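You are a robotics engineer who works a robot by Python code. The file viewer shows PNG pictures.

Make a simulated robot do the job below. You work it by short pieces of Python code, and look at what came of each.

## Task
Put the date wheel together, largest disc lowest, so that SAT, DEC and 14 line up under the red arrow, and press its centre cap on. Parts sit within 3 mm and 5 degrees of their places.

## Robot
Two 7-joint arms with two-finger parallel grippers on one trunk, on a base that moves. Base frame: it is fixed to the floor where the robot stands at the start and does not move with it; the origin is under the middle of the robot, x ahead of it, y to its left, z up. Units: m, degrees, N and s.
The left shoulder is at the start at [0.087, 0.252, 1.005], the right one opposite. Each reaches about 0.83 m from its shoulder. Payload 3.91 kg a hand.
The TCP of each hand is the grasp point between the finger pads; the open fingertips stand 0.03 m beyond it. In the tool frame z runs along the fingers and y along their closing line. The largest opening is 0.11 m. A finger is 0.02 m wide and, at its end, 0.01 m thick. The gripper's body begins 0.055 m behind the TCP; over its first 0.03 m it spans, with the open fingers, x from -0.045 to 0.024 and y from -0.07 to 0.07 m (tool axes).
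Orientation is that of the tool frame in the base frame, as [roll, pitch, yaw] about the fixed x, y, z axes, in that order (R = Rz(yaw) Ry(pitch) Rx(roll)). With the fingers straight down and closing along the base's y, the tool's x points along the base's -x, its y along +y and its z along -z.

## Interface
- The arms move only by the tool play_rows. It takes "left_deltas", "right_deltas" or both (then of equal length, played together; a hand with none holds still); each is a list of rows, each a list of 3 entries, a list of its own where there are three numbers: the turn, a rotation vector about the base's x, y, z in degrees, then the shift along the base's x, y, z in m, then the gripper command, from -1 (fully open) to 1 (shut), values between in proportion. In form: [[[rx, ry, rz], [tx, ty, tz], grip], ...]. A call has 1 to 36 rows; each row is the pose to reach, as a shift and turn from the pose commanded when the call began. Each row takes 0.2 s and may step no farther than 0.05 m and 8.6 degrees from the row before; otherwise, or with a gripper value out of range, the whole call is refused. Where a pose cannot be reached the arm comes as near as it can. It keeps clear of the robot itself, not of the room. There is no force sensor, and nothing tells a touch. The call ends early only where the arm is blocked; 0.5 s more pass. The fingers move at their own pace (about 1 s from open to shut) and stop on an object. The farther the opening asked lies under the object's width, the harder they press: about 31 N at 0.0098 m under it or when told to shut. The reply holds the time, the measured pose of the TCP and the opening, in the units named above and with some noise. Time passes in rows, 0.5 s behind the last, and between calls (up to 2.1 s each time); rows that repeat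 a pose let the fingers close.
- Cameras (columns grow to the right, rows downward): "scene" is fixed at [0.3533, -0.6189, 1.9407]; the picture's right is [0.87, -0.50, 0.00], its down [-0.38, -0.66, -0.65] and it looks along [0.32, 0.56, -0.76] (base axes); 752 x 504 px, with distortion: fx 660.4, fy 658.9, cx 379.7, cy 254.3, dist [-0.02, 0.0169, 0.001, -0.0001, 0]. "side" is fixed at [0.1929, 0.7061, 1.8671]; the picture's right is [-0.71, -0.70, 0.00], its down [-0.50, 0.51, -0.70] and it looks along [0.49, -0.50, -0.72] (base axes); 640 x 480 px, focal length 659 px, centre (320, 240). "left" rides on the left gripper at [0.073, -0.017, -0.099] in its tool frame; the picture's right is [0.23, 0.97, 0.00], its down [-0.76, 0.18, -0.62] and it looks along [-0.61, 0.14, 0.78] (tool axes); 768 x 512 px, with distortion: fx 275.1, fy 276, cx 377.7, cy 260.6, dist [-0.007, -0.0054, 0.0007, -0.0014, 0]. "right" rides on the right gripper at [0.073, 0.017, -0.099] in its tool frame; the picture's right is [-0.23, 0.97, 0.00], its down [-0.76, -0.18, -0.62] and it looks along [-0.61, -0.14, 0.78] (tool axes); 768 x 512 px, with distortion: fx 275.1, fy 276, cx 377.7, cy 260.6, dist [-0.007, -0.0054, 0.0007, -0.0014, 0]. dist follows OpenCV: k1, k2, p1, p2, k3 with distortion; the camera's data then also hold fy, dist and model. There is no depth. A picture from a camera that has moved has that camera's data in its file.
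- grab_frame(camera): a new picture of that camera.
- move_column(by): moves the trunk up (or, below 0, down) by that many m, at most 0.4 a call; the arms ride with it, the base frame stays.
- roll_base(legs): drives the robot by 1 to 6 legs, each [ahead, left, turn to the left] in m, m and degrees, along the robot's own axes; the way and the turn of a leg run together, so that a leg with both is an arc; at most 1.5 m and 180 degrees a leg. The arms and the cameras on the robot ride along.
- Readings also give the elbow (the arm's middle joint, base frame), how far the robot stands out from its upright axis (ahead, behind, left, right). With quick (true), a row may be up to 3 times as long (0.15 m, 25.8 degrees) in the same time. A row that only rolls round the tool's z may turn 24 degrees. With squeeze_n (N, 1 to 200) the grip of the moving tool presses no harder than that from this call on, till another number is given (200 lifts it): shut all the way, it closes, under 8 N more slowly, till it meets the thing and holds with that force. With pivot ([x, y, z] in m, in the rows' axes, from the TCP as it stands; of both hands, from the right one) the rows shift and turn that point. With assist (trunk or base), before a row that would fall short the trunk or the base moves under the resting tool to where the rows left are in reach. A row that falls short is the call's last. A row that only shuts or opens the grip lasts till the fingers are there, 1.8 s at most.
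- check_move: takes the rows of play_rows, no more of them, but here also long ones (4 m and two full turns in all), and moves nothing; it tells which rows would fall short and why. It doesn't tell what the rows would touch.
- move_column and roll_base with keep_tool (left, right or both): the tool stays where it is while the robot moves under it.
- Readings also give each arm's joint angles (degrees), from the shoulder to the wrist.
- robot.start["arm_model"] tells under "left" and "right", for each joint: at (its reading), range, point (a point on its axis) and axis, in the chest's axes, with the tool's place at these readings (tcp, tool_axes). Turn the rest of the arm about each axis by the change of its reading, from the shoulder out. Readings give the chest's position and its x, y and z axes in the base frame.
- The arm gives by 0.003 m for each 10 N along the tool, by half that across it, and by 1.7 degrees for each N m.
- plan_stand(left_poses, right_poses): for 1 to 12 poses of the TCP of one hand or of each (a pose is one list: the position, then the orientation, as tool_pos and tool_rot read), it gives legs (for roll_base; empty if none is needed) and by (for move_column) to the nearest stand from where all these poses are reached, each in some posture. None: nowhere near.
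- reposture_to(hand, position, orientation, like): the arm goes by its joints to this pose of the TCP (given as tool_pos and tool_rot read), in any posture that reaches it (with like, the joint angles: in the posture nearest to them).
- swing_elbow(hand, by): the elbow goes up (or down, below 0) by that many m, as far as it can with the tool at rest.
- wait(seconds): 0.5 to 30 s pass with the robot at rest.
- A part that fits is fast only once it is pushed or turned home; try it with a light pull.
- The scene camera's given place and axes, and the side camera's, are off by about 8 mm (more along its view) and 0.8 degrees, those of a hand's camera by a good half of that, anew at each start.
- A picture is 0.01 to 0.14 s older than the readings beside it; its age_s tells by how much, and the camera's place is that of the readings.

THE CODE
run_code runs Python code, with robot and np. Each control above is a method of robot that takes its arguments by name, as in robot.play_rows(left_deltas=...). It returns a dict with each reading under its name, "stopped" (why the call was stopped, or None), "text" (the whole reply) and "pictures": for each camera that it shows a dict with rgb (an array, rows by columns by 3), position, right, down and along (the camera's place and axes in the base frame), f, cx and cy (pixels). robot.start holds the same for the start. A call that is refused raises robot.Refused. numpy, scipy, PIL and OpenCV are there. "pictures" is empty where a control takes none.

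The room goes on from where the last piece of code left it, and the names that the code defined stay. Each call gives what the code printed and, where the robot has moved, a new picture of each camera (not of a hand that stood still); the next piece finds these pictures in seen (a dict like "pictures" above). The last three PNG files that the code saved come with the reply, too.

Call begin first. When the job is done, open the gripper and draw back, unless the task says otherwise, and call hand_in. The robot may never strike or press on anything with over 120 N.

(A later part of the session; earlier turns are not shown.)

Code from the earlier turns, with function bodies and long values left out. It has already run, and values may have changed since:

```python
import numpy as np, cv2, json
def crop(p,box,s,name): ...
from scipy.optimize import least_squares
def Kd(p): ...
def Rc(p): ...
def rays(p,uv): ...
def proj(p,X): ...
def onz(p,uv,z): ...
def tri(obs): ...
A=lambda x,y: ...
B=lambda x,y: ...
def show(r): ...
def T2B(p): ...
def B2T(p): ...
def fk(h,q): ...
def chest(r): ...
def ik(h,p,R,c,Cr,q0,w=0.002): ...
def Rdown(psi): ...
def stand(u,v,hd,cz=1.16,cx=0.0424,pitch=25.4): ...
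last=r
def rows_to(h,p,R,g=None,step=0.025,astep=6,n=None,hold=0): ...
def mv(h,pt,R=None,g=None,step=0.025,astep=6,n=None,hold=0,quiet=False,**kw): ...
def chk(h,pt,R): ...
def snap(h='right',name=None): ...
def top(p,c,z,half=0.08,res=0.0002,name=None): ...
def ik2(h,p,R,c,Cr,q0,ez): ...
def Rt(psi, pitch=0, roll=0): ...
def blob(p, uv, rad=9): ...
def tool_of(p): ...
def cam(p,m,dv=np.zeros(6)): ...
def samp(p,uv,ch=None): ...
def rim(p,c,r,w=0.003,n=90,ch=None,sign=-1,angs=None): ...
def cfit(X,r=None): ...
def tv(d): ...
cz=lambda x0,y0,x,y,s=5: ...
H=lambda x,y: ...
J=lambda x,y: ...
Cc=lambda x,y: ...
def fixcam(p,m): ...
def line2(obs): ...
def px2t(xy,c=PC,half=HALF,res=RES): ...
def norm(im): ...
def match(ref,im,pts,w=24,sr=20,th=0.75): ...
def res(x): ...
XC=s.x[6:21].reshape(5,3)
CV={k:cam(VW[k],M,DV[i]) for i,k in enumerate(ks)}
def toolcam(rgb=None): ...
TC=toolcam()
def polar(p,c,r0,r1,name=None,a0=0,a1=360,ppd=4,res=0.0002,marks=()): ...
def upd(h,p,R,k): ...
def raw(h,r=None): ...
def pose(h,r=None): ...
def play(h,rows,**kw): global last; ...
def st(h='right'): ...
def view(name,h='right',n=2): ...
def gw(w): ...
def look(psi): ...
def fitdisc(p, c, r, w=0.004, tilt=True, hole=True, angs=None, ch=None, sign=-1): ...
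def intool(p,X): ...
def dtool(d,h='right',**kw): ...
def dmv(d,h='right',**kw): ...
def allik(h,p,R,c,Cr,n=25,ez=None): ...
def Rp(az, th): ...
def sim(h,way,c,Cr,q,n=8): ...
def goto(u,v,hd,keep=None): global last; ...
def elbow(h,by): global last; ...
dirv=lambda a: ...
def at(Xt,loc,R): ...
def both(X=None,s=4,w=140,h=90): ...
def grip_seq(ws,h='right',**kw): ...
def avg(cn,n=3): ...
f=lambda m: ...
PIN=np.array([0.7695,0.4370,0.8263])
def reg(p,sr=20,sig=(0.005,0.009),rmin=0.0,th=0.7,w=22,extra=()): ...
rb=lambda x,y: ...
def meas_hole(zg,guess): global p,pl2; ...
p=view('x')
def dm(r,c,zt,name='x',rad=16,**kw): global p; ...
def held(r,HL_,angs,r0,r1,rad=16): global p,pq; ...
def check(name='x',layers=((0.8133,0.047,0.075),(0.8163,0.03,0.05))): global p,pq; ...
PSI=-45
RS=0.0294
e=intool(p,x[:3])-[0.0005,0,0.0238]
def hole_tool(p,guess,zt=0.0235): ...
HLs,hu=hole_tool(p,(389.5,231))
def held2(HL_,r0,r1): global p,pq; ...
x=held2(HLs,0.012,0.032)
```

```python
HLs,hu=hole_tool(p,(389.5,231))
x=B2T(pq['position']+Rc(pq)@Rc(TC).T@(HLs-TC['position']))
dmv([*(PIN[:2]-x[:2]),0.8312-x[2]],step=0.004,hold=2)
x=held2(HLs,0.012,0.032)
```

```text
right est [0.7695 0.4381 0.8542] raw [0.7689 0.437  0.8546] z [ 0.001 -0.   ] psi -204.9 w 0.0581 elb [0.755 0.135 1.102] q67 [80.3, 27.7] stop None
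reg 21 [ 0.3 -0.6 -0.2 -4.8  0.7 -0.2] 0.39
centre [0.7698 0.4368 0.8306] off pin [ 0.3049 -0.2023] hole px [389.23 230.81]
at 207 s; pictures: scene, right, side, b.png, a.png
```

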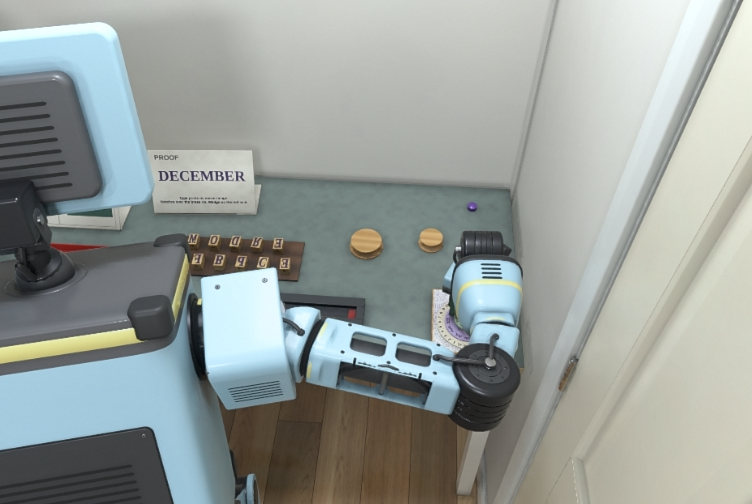

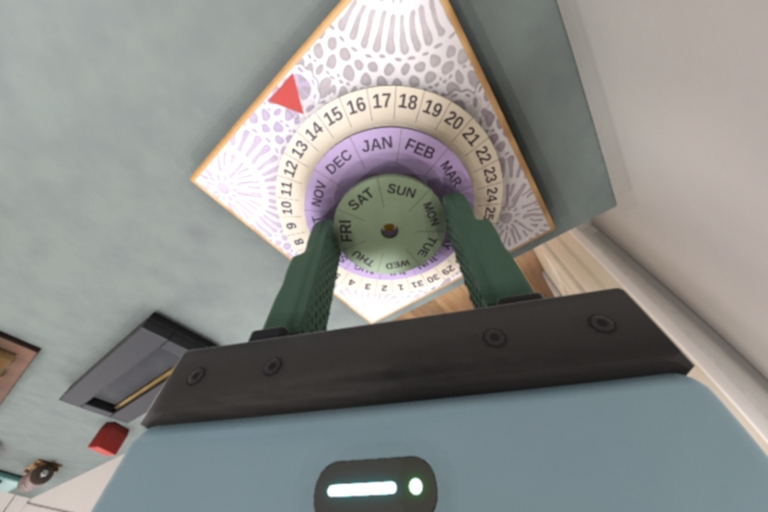

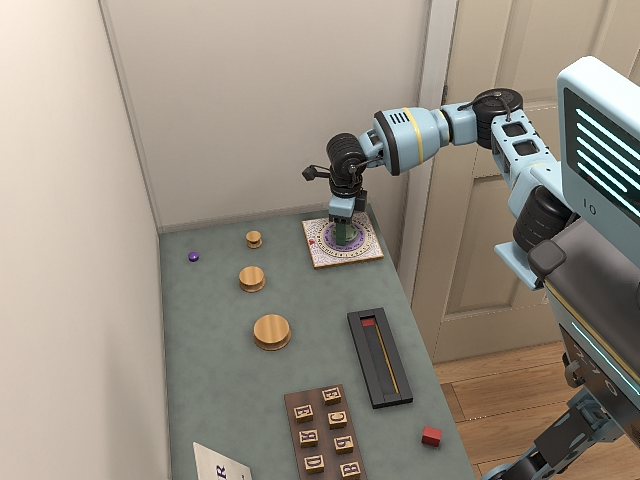

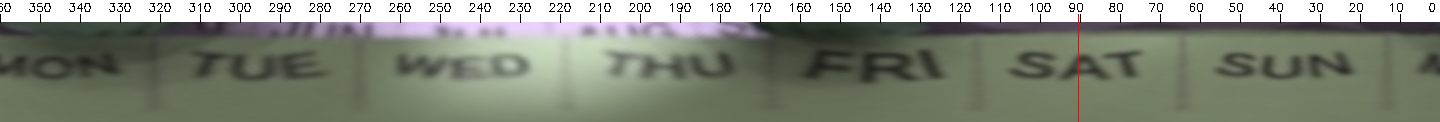

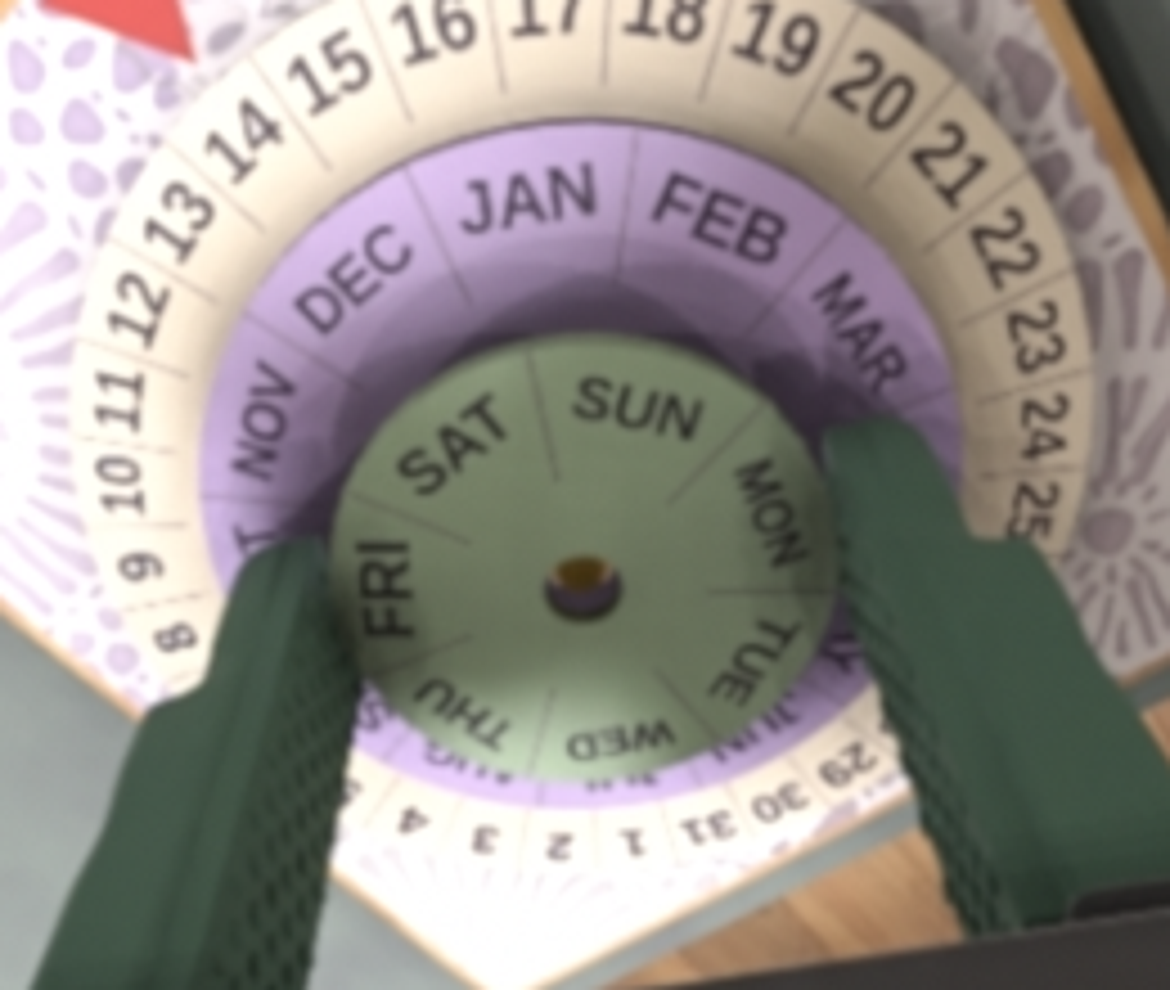

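```python
dmv([-0.0001,0.0001,-0.0068],n=5,hold=2)
x=held2(HLs,0.012,0.032)
```

```text
right est [0.7697 0.4381 0.8471] raw [0.7698 0.4375 0.8473] z [ 0.002 -0.   ] psi -204.9 w 0.0581 elb [0.754 0.136 1.1  ] q67 [78.9, 27.7] stop None
reg 28 [-0.3 -0.2 -0.2 -0.8  1.8 -0.9] 0.32
centre [0.7699 0.437  0.8237] off pin [0.4281 0.0171] hole px [389.18 230.3 ]
at 209 s; pictures: scene, right, side, b.png, a.png
```

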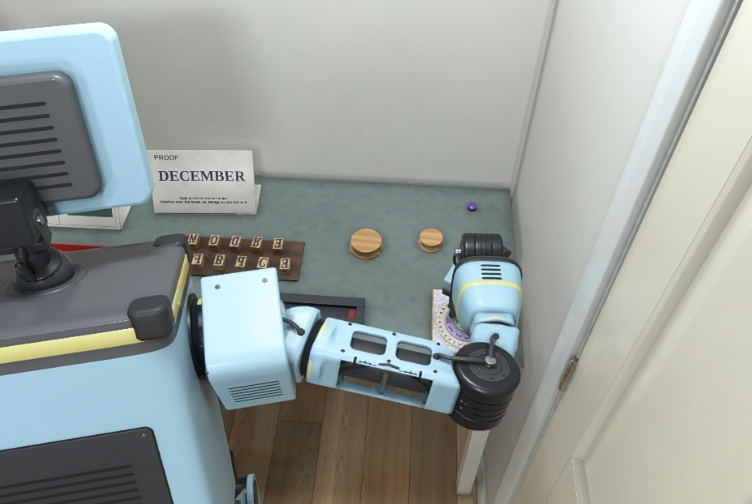

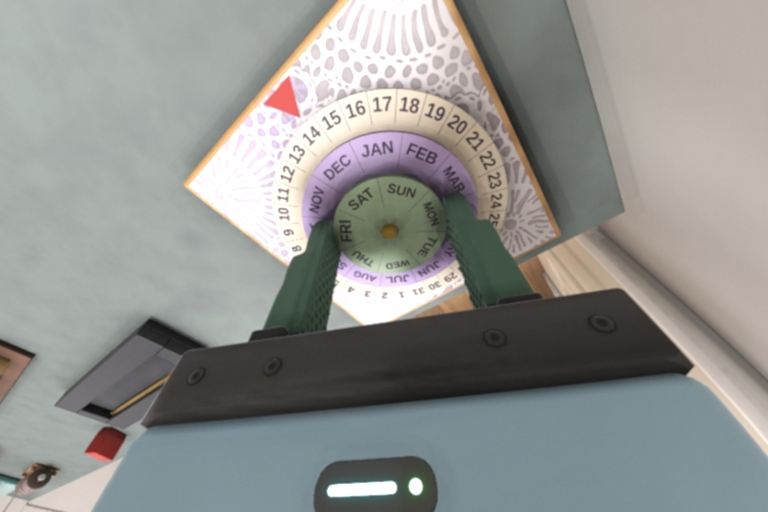

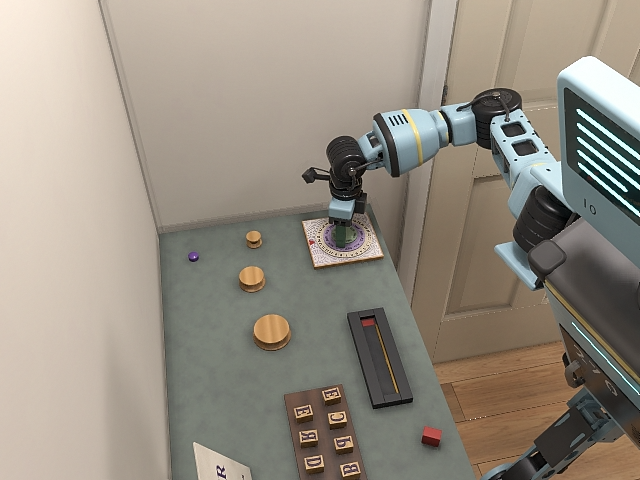

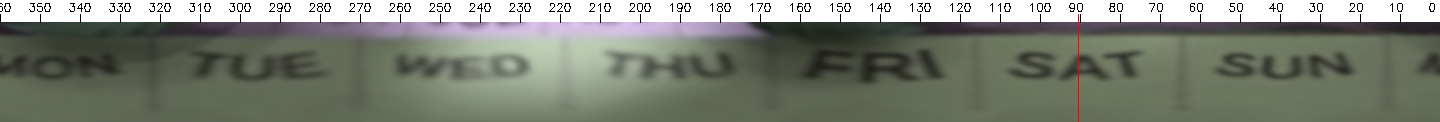

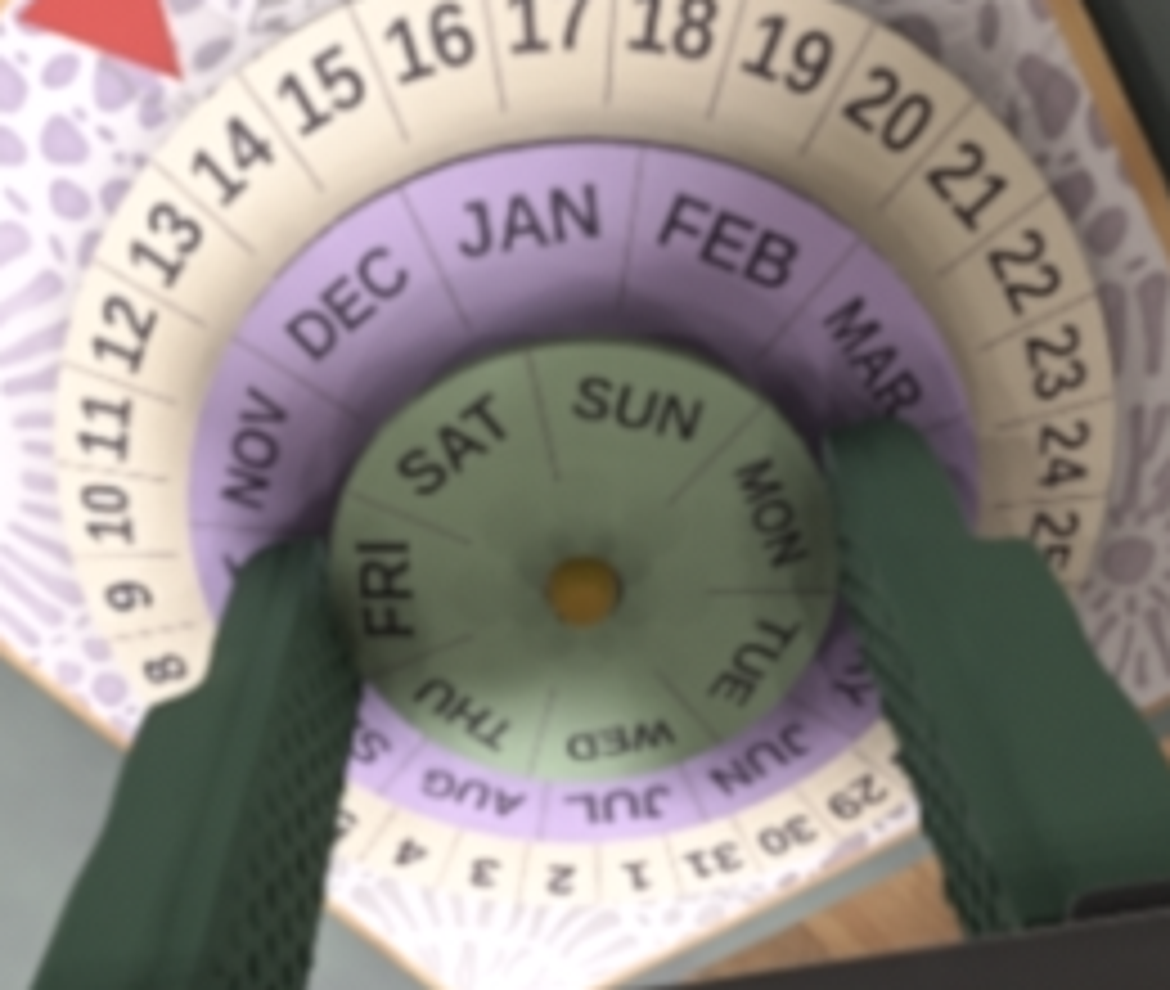

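```python
grip_seq([0.056,0.060,0.064,0.068,0.068,0.068])
dmv([0,0,0.03],step=0.006,hold=1)
mv('right',[0.765,0.415,0.875],Rt(-180),g=gw(0.10),hold=3)
L3=((0.8133,0.047,0.075),(0.8163,0.03,0.05),(0.8193,0.012,0.032))
check(layers=L3)
```

```text
right est [0.77   0.4379 0.8473] raw [0.7692 0.4375 0.8473] z [ 0.001 -0.   ] psi -205.0 w 0.0675 elb [0.754 0.136 1.1  ] q67 [78.8, 27.7] stop None
right est [0.7699 0.4376 0.8774] raw [0.7696 0.4367 0.8777] z [ 0.001 -0.   ] psi -205.0 w 0.0675 elb [0.754 0.131 1.104] q67 [84.1, 27.5] stop None
right est [0.7649 0.4145 0.875 ] raw [0.7646 0.413  0.8752] z [0. 0.] psi -180.0 w 0.0996 elb [0.749 0.105 1.11 ] q67 [82.8, 2.8] stop None
reg 21 [-0.4 -0.4  0.  -0.6 -0.3 -1.6] 0.42
at 214 s; pictures: scene, right, side, b.png, a.png
```

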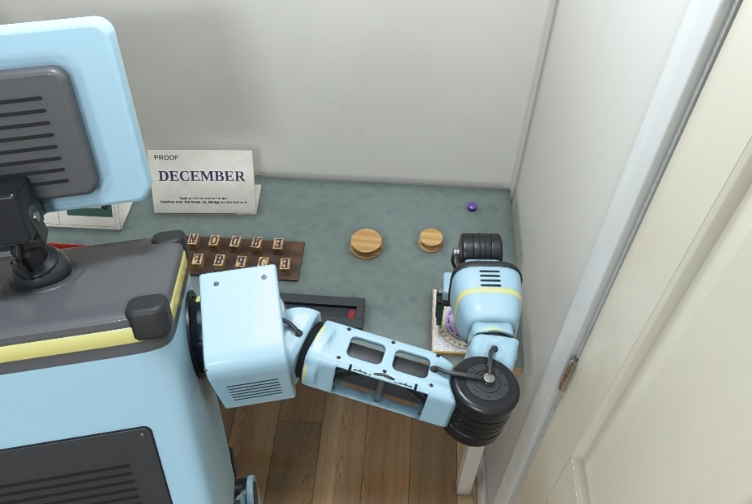

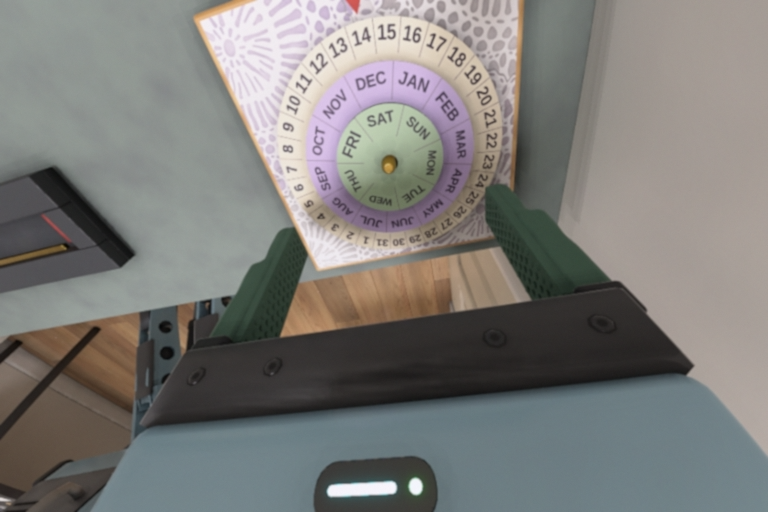

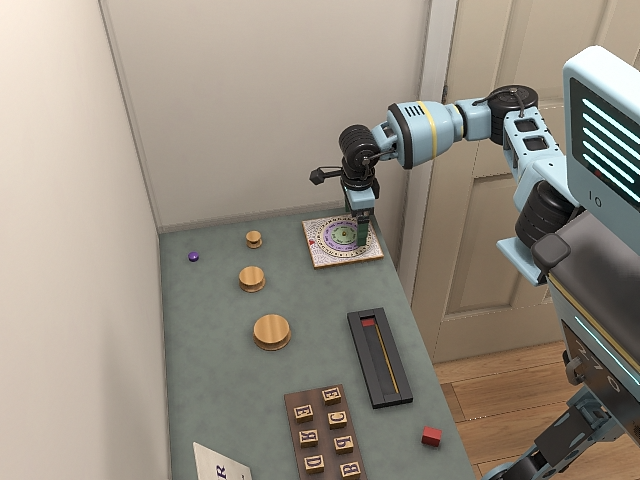

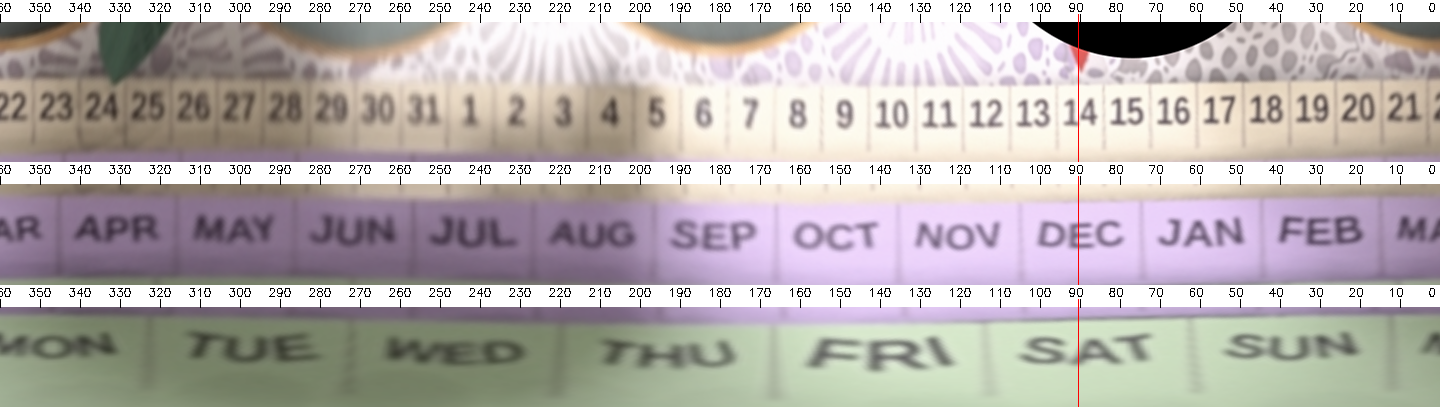

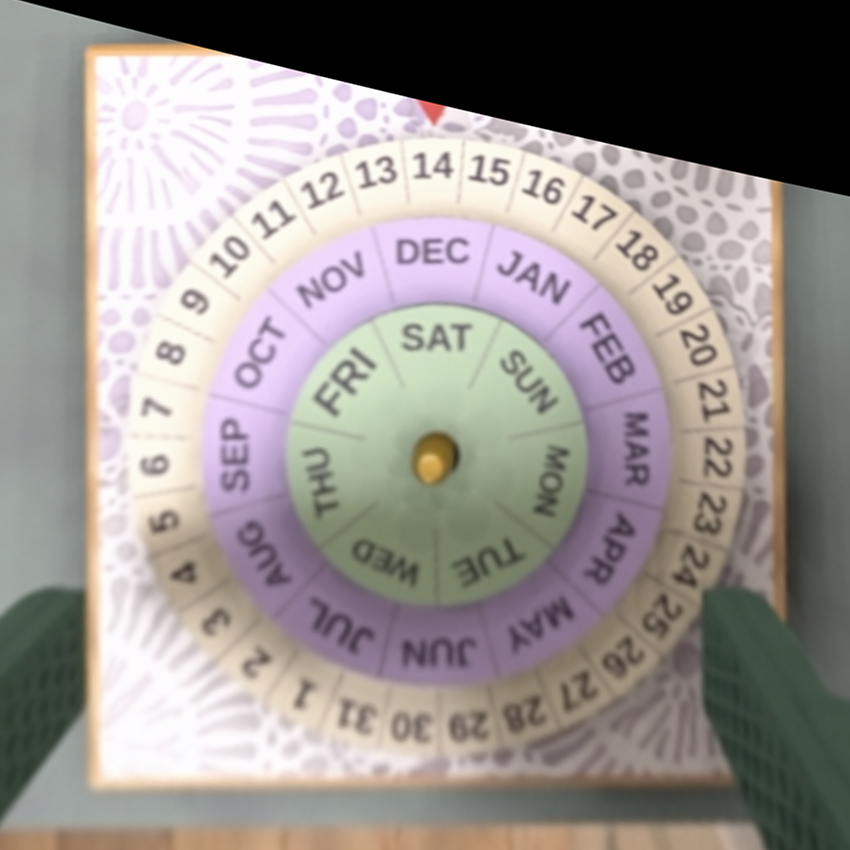

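```python
mv('right',[0.75,0.47,0.91],Rt(-150))
mv('right',[0.70,0.65,0.92],Rt(-80),g=gw(0.05))
goto(0.30,0.065,28,'right');print(last['right_joint angles'])
chk('right',[0.783,0.7725,0.88],Rt(-70))
mv('right',[0.783,0.7725,0.88],Rt(-70),hold=2);print(last['right_joint angles'])
chk('right',[0.783,0.7725,0.831],Rt(-70))
p=view('cap1',n=3)
uv=proj(p,T2B(XC[3]))[0].astype(int);print(uv);crop(p,(uv[0]-40,uv[1]-40,uv[0]+40,uv[1]+40),10,'a.png')
```

```text
right est [0.7495 0.4699 0.9103] raw [0.749  0.4698 0.9106] z [0.001 0.   ] psi -150.0 w 0.0996 elb [0.759 0.163 1.114] q67 [88.0, -22.7] stop None
right est [0.6995 0.6498 0.9199] raw [0.6989 0.6495 0.9198] z [-0.    -0.003] psi -80.0 w 0.0499 elb [0.715 0.348 1.157] q67 [81.2, -90.9] stop None
[-0.038027119353603235, -0.10195615098508393, 13.299999999999997]
[0.3081 0.0617 0.    ] 27.80000000000001 None
right est [0.6987 0.65   0.9196] raw [0.6987 0.65   0.9196] z [-0.     0.002] psi -80.1 w 0.0499 elb [0.809 0.362 1.136] q67 [85.5, -73.6] stop None
left est [-0.1263  0.3877  1.2196] raw [-0.1263  0.3877  1.2196] z [-0.036  0.08 ] psi 27.8 w 0.11 elb [-0.228  0.111  1.29 ] q67 [107.9, -125.8] stop None
[125.2, 100.6, -104.0, 98.8, -92.4, 85.5, -73.6]
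every row is in reach
right est [0.7839 0.7714 0.8807] raw [0.7849 0.7703 0.8815] z [-0.001 -0.   ] psi -69.9 w 0.0499 elb [0.734 0.473 1.135] q67 [76.5, -114.7] stop None
[113.7, 76.8, -106.4, 46.0, -77.2, 76.5, -114.7]
every row is in reach
[389 188]
at 223 s; pictures: scene, right, left, side, a.png
```

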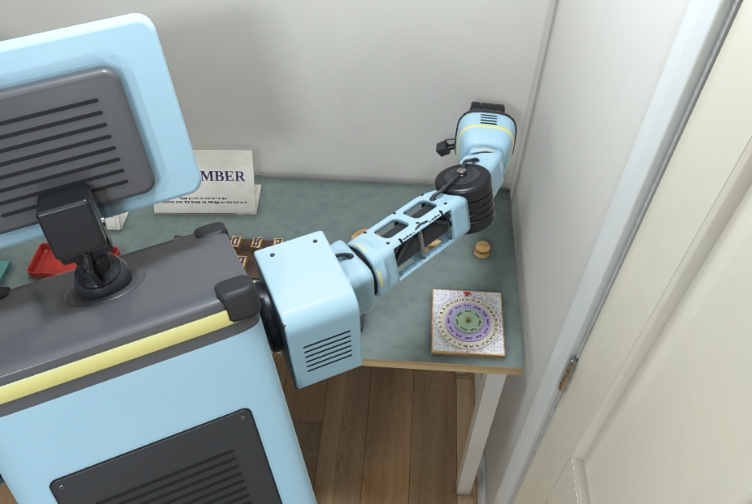

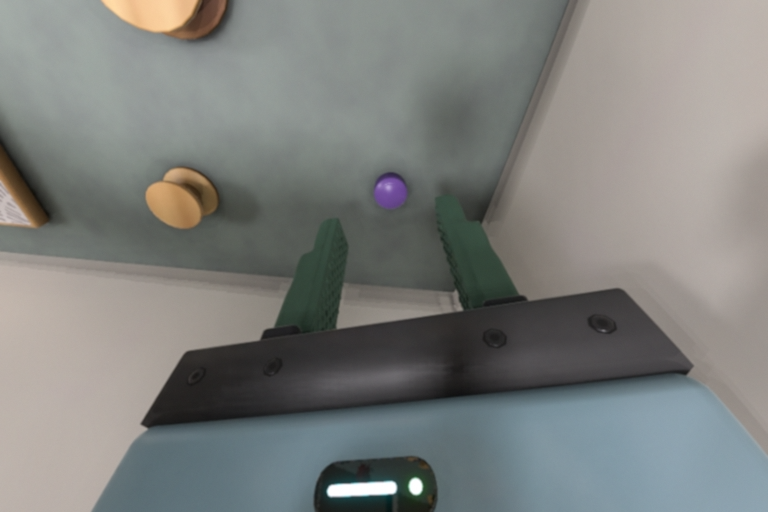

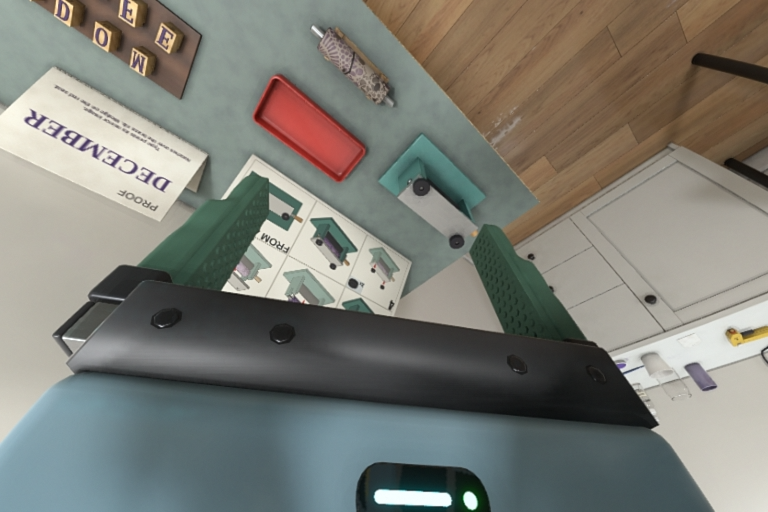

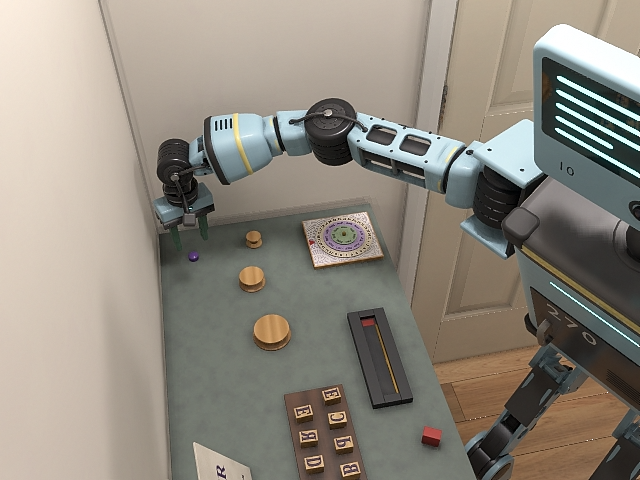

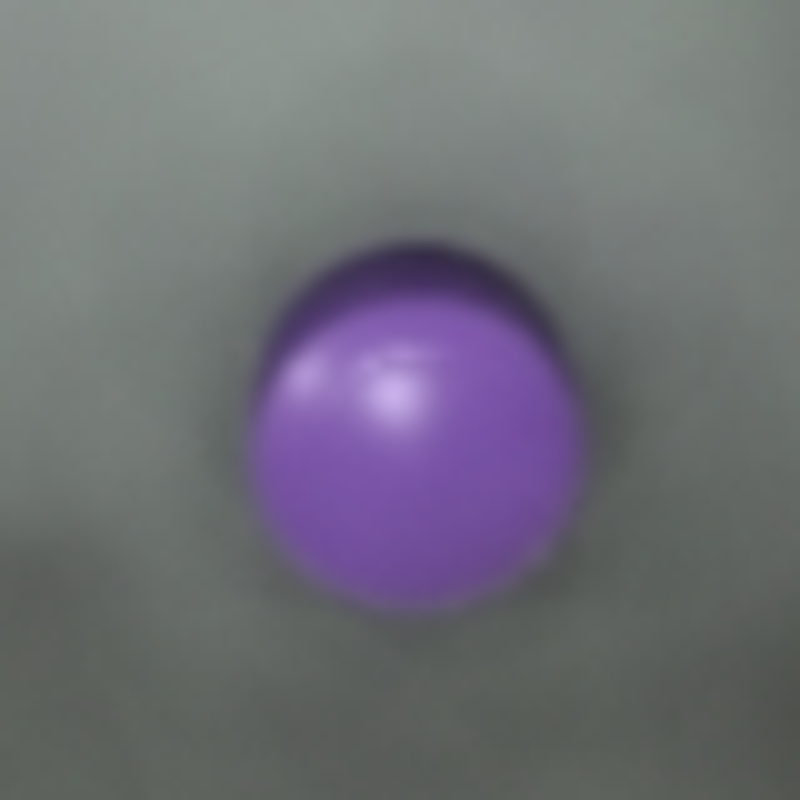

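```python
def capfit(p,c,zb,fixz=True,r0=0.011,h0=0.009,fixrh=False,skip=25):
    # near bottom arc at zb and far top arc at zb+h, from the purple outline
    camT=B2T(p['position']);a0=np.degrees(np.arctan2(*(camT[:2]-np.array(c[:2]))[::-1]));ch=(0.3,-1,0.7);x=np.array([c[0],c[1],zb,r0,h0]);s_=90-skip
    for it in range(3):
        w=0.003 if it==0 else 0.0012
        ub=rim(p,[x[0],x[1],x[2]],x[3],w=w,ch=ch,angs=a0+np.r_[-s_:s_+1:5])[1]
        ut=rim(p,[x[0],x[1],x[2]+x[4]],x[3],w=w,ch=ch,angs=a0+180+np.r_[-s_:s_+1:5])[1]
        un=rim(p,[x[0],x[1],x[2]+x[4]],x[3],w=w*0.6,angs=a0+np.r_[-50:51:5])[1]
        def f(x):
            d=lambda uv,z:np.hypot(*(B2T(onz(p,uv,z))[:,:2]-x[:2]).T)-x[3]
            return np.r_[d(ub,x[2])/1e-4,d(ut,x[2]+x[4])/1e-4,d(un,x[2]+x[4])/1e-4,(x[2]-zb)/(1e-6 if fixz else 0.02),(x[3:]-[r0,h0])/(1e-6 if fixrh else 0.1)]
        z=least_squares(f,x,x_scale=0.001,loss='soft_l1');x=z.x
    return x,np.median(abs(z.fun))
print(capfit(p,XC[3],0.8003))
x=capfit(p,XC[3],0.8003)[0]
mv('right',[x[0],x[1],0.852],Rt(-70),step=0.008,hold=2)
p=view('cap2',n=3);x,e=capfit(p,x,0.8003);print(x,e,intool(p,x[:3]))
uv=proj(p,T2B(XC[3]))[0].astype(int);crop(p,(uv[0]-40,uv[1]-40,uv[0]+40,uv[1]+40),10,'a.png')
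```

```text
(array([0.7847, 0.7734, 0.8003, 0.0108, 0.0086]), np.float64(0.8607149671459313))
right est [0.7846 0.7737 0.8522] raw [0.7843 0.7745 0.8528] z [-0.001  0.   ] psi -70.1 w 0.0499 elb [0.72  0.482 1.125] q67 [73.1, -116.6] stop None
[0.7843 0.7729 0.8003 0.0107 0.0093] 1.0972467543059974 [ 0.0005 -0.0015  0.0519]
at 224 s; pictures: scene, right, side, a.png
```

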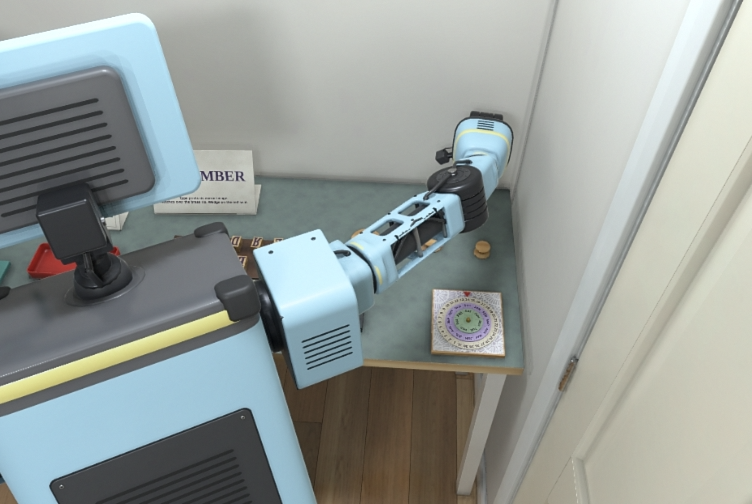

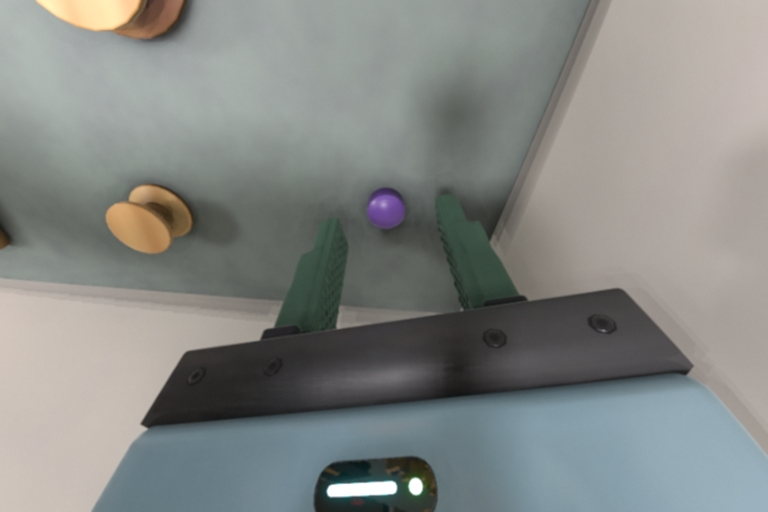

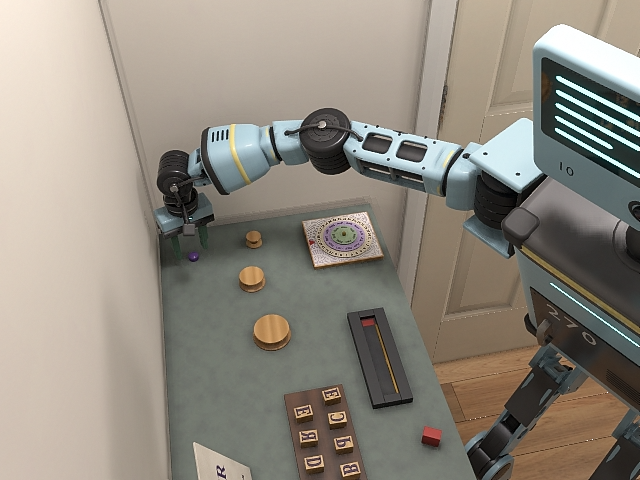

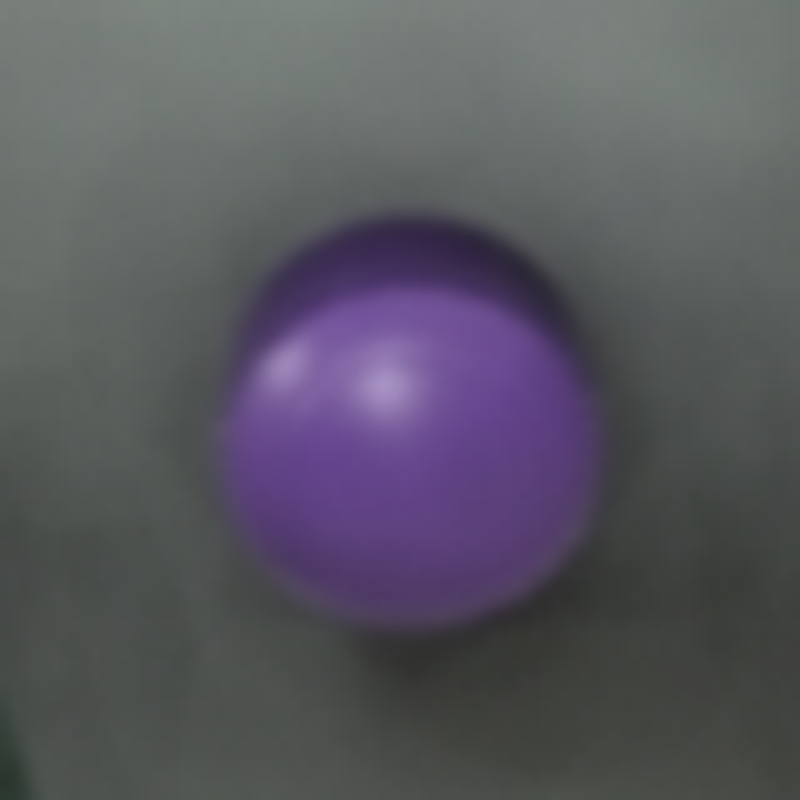

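```python
dtool([0.0003,-0.0015,0.0],n=1,g=gw(0.036))
dmv([0,0,0.8322-B2T(pose('right')[0])[2]],step=0.005,hold=2)
p=view('cap3',n=3);x,e=capfit(p,x,0.8003);e3=intool(p,x[:3]);print(x,e,e3)
if np.hypot(*e3[:2])>0.0007: dtool([e3[0]-0.0003,e3[1],0],n=1,hold=2)
grip_seq([0.031,0.027,0.023,0.019,0.014,0.012,0.012,0.012],squeeze_n=25)
p=view('cap4',n=3);x,e=capfit(p,x,0.8003,skip=35);print(x,e,intool(p,x[:3]))
crop(p,(340,185,440,285),9,'a.png')
dmv([0,0,0.03],step=0.005,hold=2)
p=view('cap5',n=3);x2,e=capfit(p,x[:3]+[0,0,0.03],B2T(p['tp'])[2]-intool(CV['cap4'],x[:3])[2],skip=35);print(x2,e,intool(p,x2[:3]))
crop(p,(340,185,440,285),9,'b.png')
```

```text
right est [0.7846 0.7729 0.8523] raw [0.7845 0.7728 0.8526] z [-0.001  0.001] psi -70.2 w 0.0355 elb [0.726 0.478 1.124] q67 [72.9, -116.1] stop None
right est [0.7848 0.7726 0.8323] raw [0.7854 0.7716 0.8327] z [-0.002  0.001] psi -70.2 w 0.0355 elb [0.716 0.485 1.114] q67 [70.5, -117.6] stop None
[0.7836 0.7731 0.8003 0.0106 0.0096] 1.0337172610150325 [0.0003 0.0006 0.0315]
right est [0.7844 0.7723 0.832 ] raw [0.7853 0.7715 0.8327] z [-0.001  0.001] psi -70.2 w 0.0208 elb [0.716 0.485 1.114] q67 [70.5, -117.6] stop None
[0.7835 0.7723 0.8003 0.0106 0.0096] 1.1958792972044645 [ 0.0004 -0.0001  0.0313]
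right est [0.7841 0.7722 0.8619] raw [0.7847 0.7715 0.8628] z [-0.001  0.001] psi -70.2 w 0.0208 elb [0.727 0.483 1.132] q67 [73.2, -115.9] stop None
[0.7832 0.7723 0.8299 0.0104 0.0103] 0.9656450002727603 [0.0008 0.0001 0.0313]
at 231 s; pictures: scene, right, side, a.png, b.png
```

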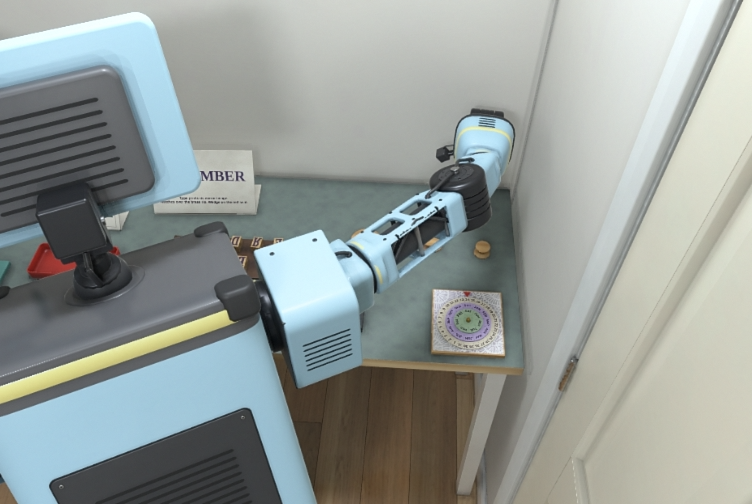

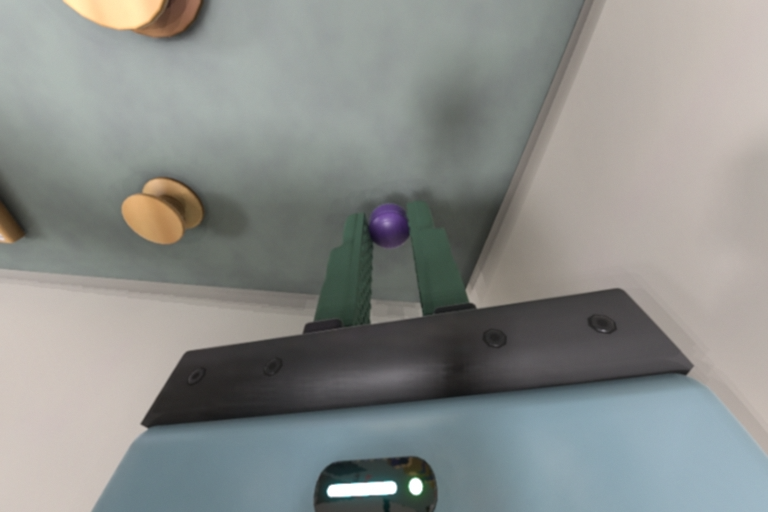

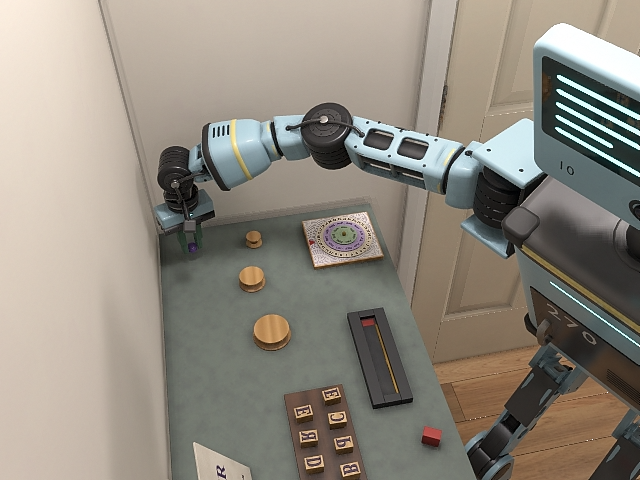

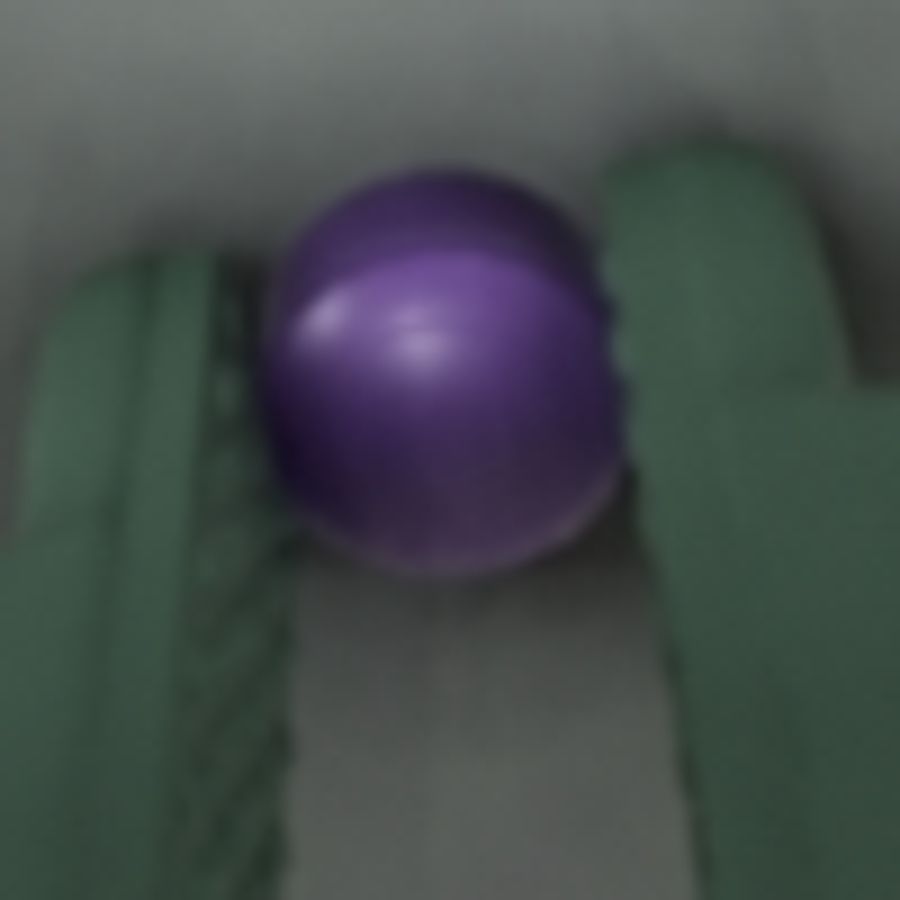

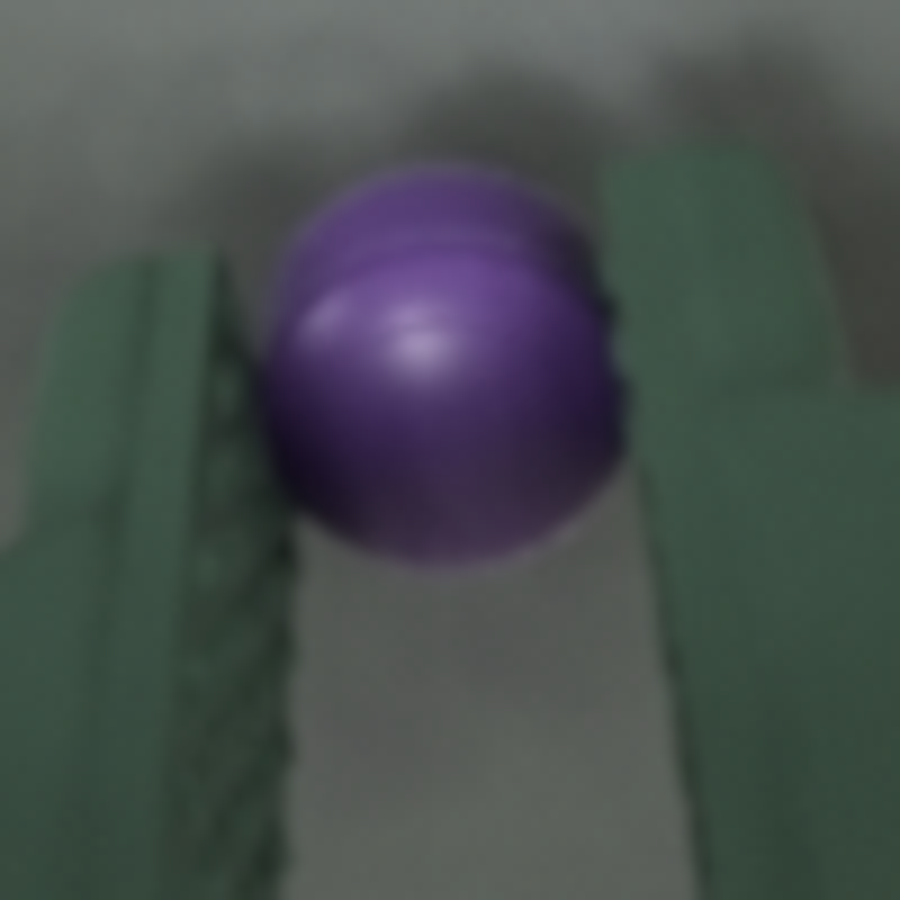

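```python
HLc=np.array([0.0005,0,0.0313])
mv('right',[0.70,0.715,0.91],Rt(-80),step=0.015)
goto(0.20,0.06,15,'right');print(last['right_joint angles'])
mv('right',[0.73,0.53,0.90],Rt(-88),step=0.015);print(last['right_joint angles'])
mv('right',at([*PIN[:2],0.842],HLc,Rt(-88)),Rt(-88),step=0.012,hold=2)
def held3():
    global p,pq
    p=view('x',n=3);pq=reg(p,sr=24,rmin=0.069,w=16,sig=(0.0015,0.002),th=0.75)
    c=B2T(pq['position']+Rc(pq)@Rc(TC).T@(HLc-TC['position']))
    x2,e=capfit(pq,c,c[2],skip=40,r0=0.0106,h0=0.0098,fixrh=True)
    print('cap bottom',c,'off pin',(c[:2]-PIN[:2])*1000,'fit',x2,'pin px',proj(pq,T2B(PIN)));crop(p,(340,175,440,275),9,'a.png');return c
x=held3()
```

```text
right est [0.701  0.7152 0.9111] raw [0.7019 0.7154 0.9122] z [-0.001 -0.001] psi -79.9 w 0.0208 elb [0.776 0.417 1.144] q67 [81.9, -80.0] stop None
[0.03784015853944808, 0.10122231887366506, -12.800000000000011]
[0.1981 0.0583 0.    ] 14.900000000000006 None
right est [0.7007 0.7163 0.9118] raw [0.7007 0.7163 0.9118] z [ 0.003 -0.005] psi -80.0 w 0.0208 elb [0.672 0.416 1.149] q67 [80.4, -100.4] stop None
left est [-0.151   0.4749  1.2205] raw [-0.151   0.4749  1.2205] z [-0.018  0.083] psi 14.8 w 0.11 elb [-0.309  0.226  1.29 ] q67 [107.9, -125.8] stop None
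[119.8, 66.6, -107.5, 52.3, -80.3, 80.4, -100.4]
right est [0.7308 0.5303 0.8995] raw [0.7315 0.5306 0.899 ] z [ 0.002 -0.003] psi -88.0 w 0.0208 elb [0.757 0.228 1.134] q67 [82.2, -81.4] stop None
[120.4, 103.0, -102.5, 98.3, -92.2, 82.2, -81.4]
right est [0.7698 0.4362 0.8734] raw [0.7696 0.4354 0.8735] z [0.002 0.   ] psi -88.0 w 0.0208 elb [0.754 0.135 1.123] q67 [79.2, -88.8] stop None
reg 27 [-0.3  0.3  0.1  0.1  0.3 -1.7] 0.23
cap bottom [0.7684 0.4367 0.8415] off pin [-1.1309 -0.2641] fit [0.7683 0.4371 0.8415 0.0106 0.0098] pin px [[388.834  209.8137]]
at 241 s; pictures: scene, right, left, side, a.png
```

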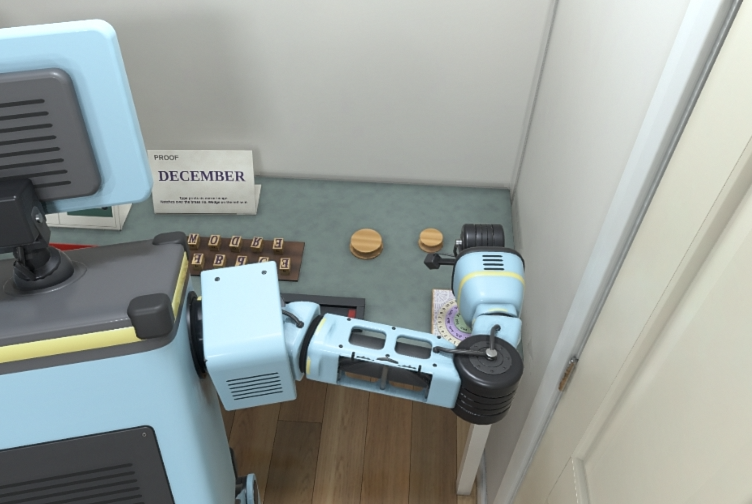

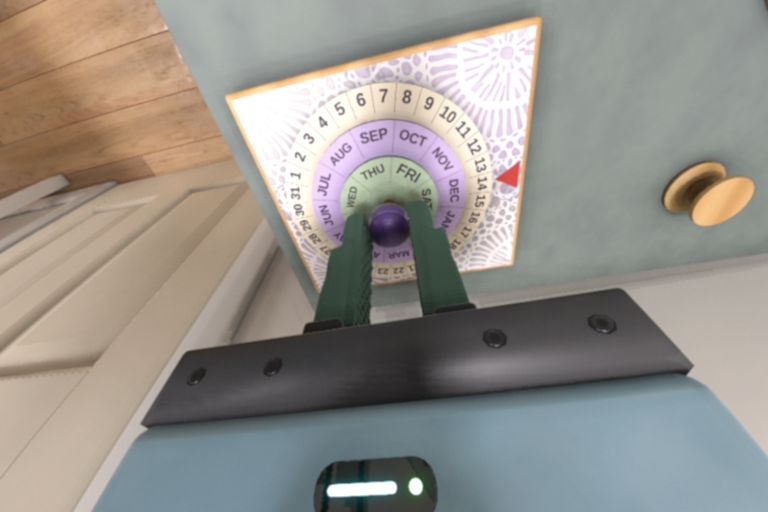

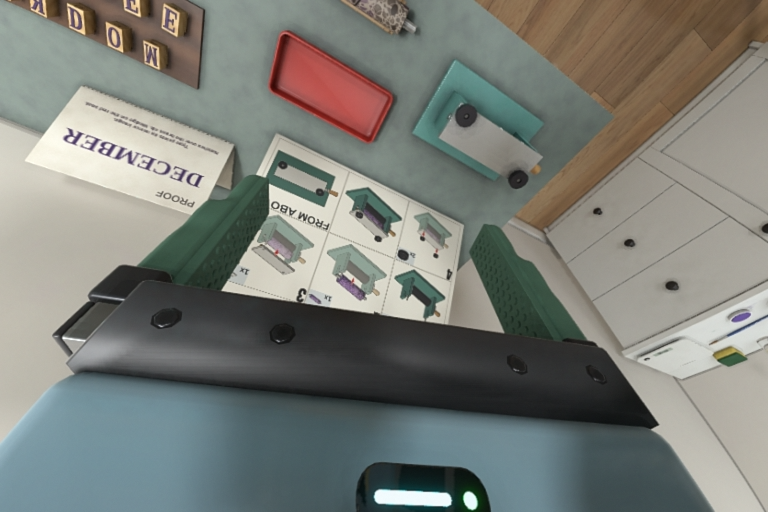

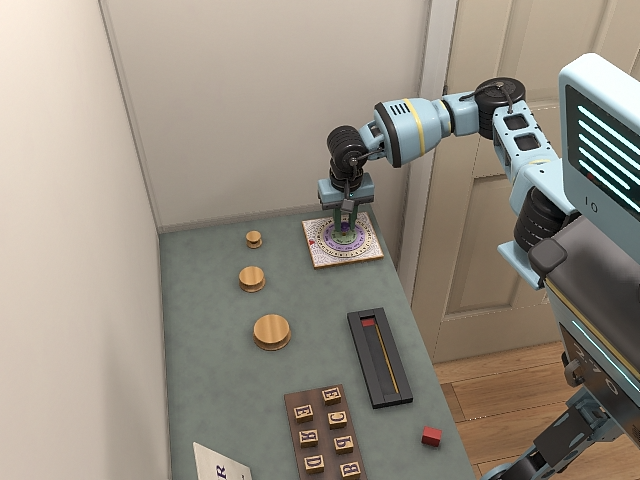

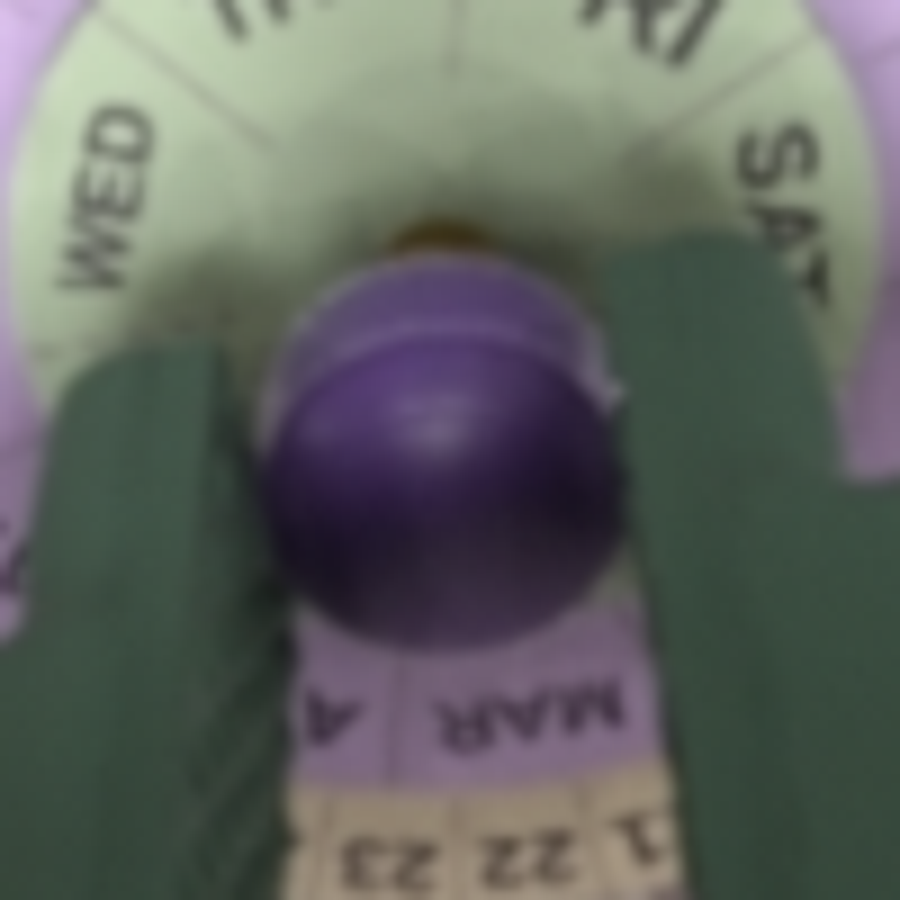

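```python
dmv([0.0012,0.0001,-0.013],step=0.004,hold=2)
x=held3()
e=np.array([0.7696,0.4370])-x[:2]
if np.hypot(*e)>0.0004:
    dmv([*e,0],n=1,hold=2);x=held3()
```

```text
right est [0.7706 0.4371 0.8599] raw [0.7709 0.4381 0.8609] z [ 0.002 -0.001] psi -88.0 w 0.0208 elb [0.754 0.138 1.124] q67 [76.9, -89.0] stop None
reg 26 [ 0.3 -0.4  0.5  0.8 -0.2 -1.7] 0.24
cap bottom [0.77   0.4377 0.8293] off pin [0.5498 0.7322] fit [0.7703 0.4377 0.8293 0.0106 0.0098] pin px [[387.0571 217.958 ]]
right est [0.7698 0.4367 0.8601] raw [0.7699 0.4352 0.8597] z [ 0.002 -0.001] psi -88.0 w 0.0208 elb [0.756 0.139 1.123] q67 [76.8, -89.1] stop None
reg 27 [ 0.5 -0.2  0.2  0.1  0.1 -0.9] 0.24
cap bottom [0.7701 0.4367 0.8294] off pin [ 0.5627 -0.3288] fit [0.7703 0.4367 0.8294 0.0106 0.0098] pin px [[388.9487 217.5488]]
at 243 s; pictures: scene, right, side, a.png
```

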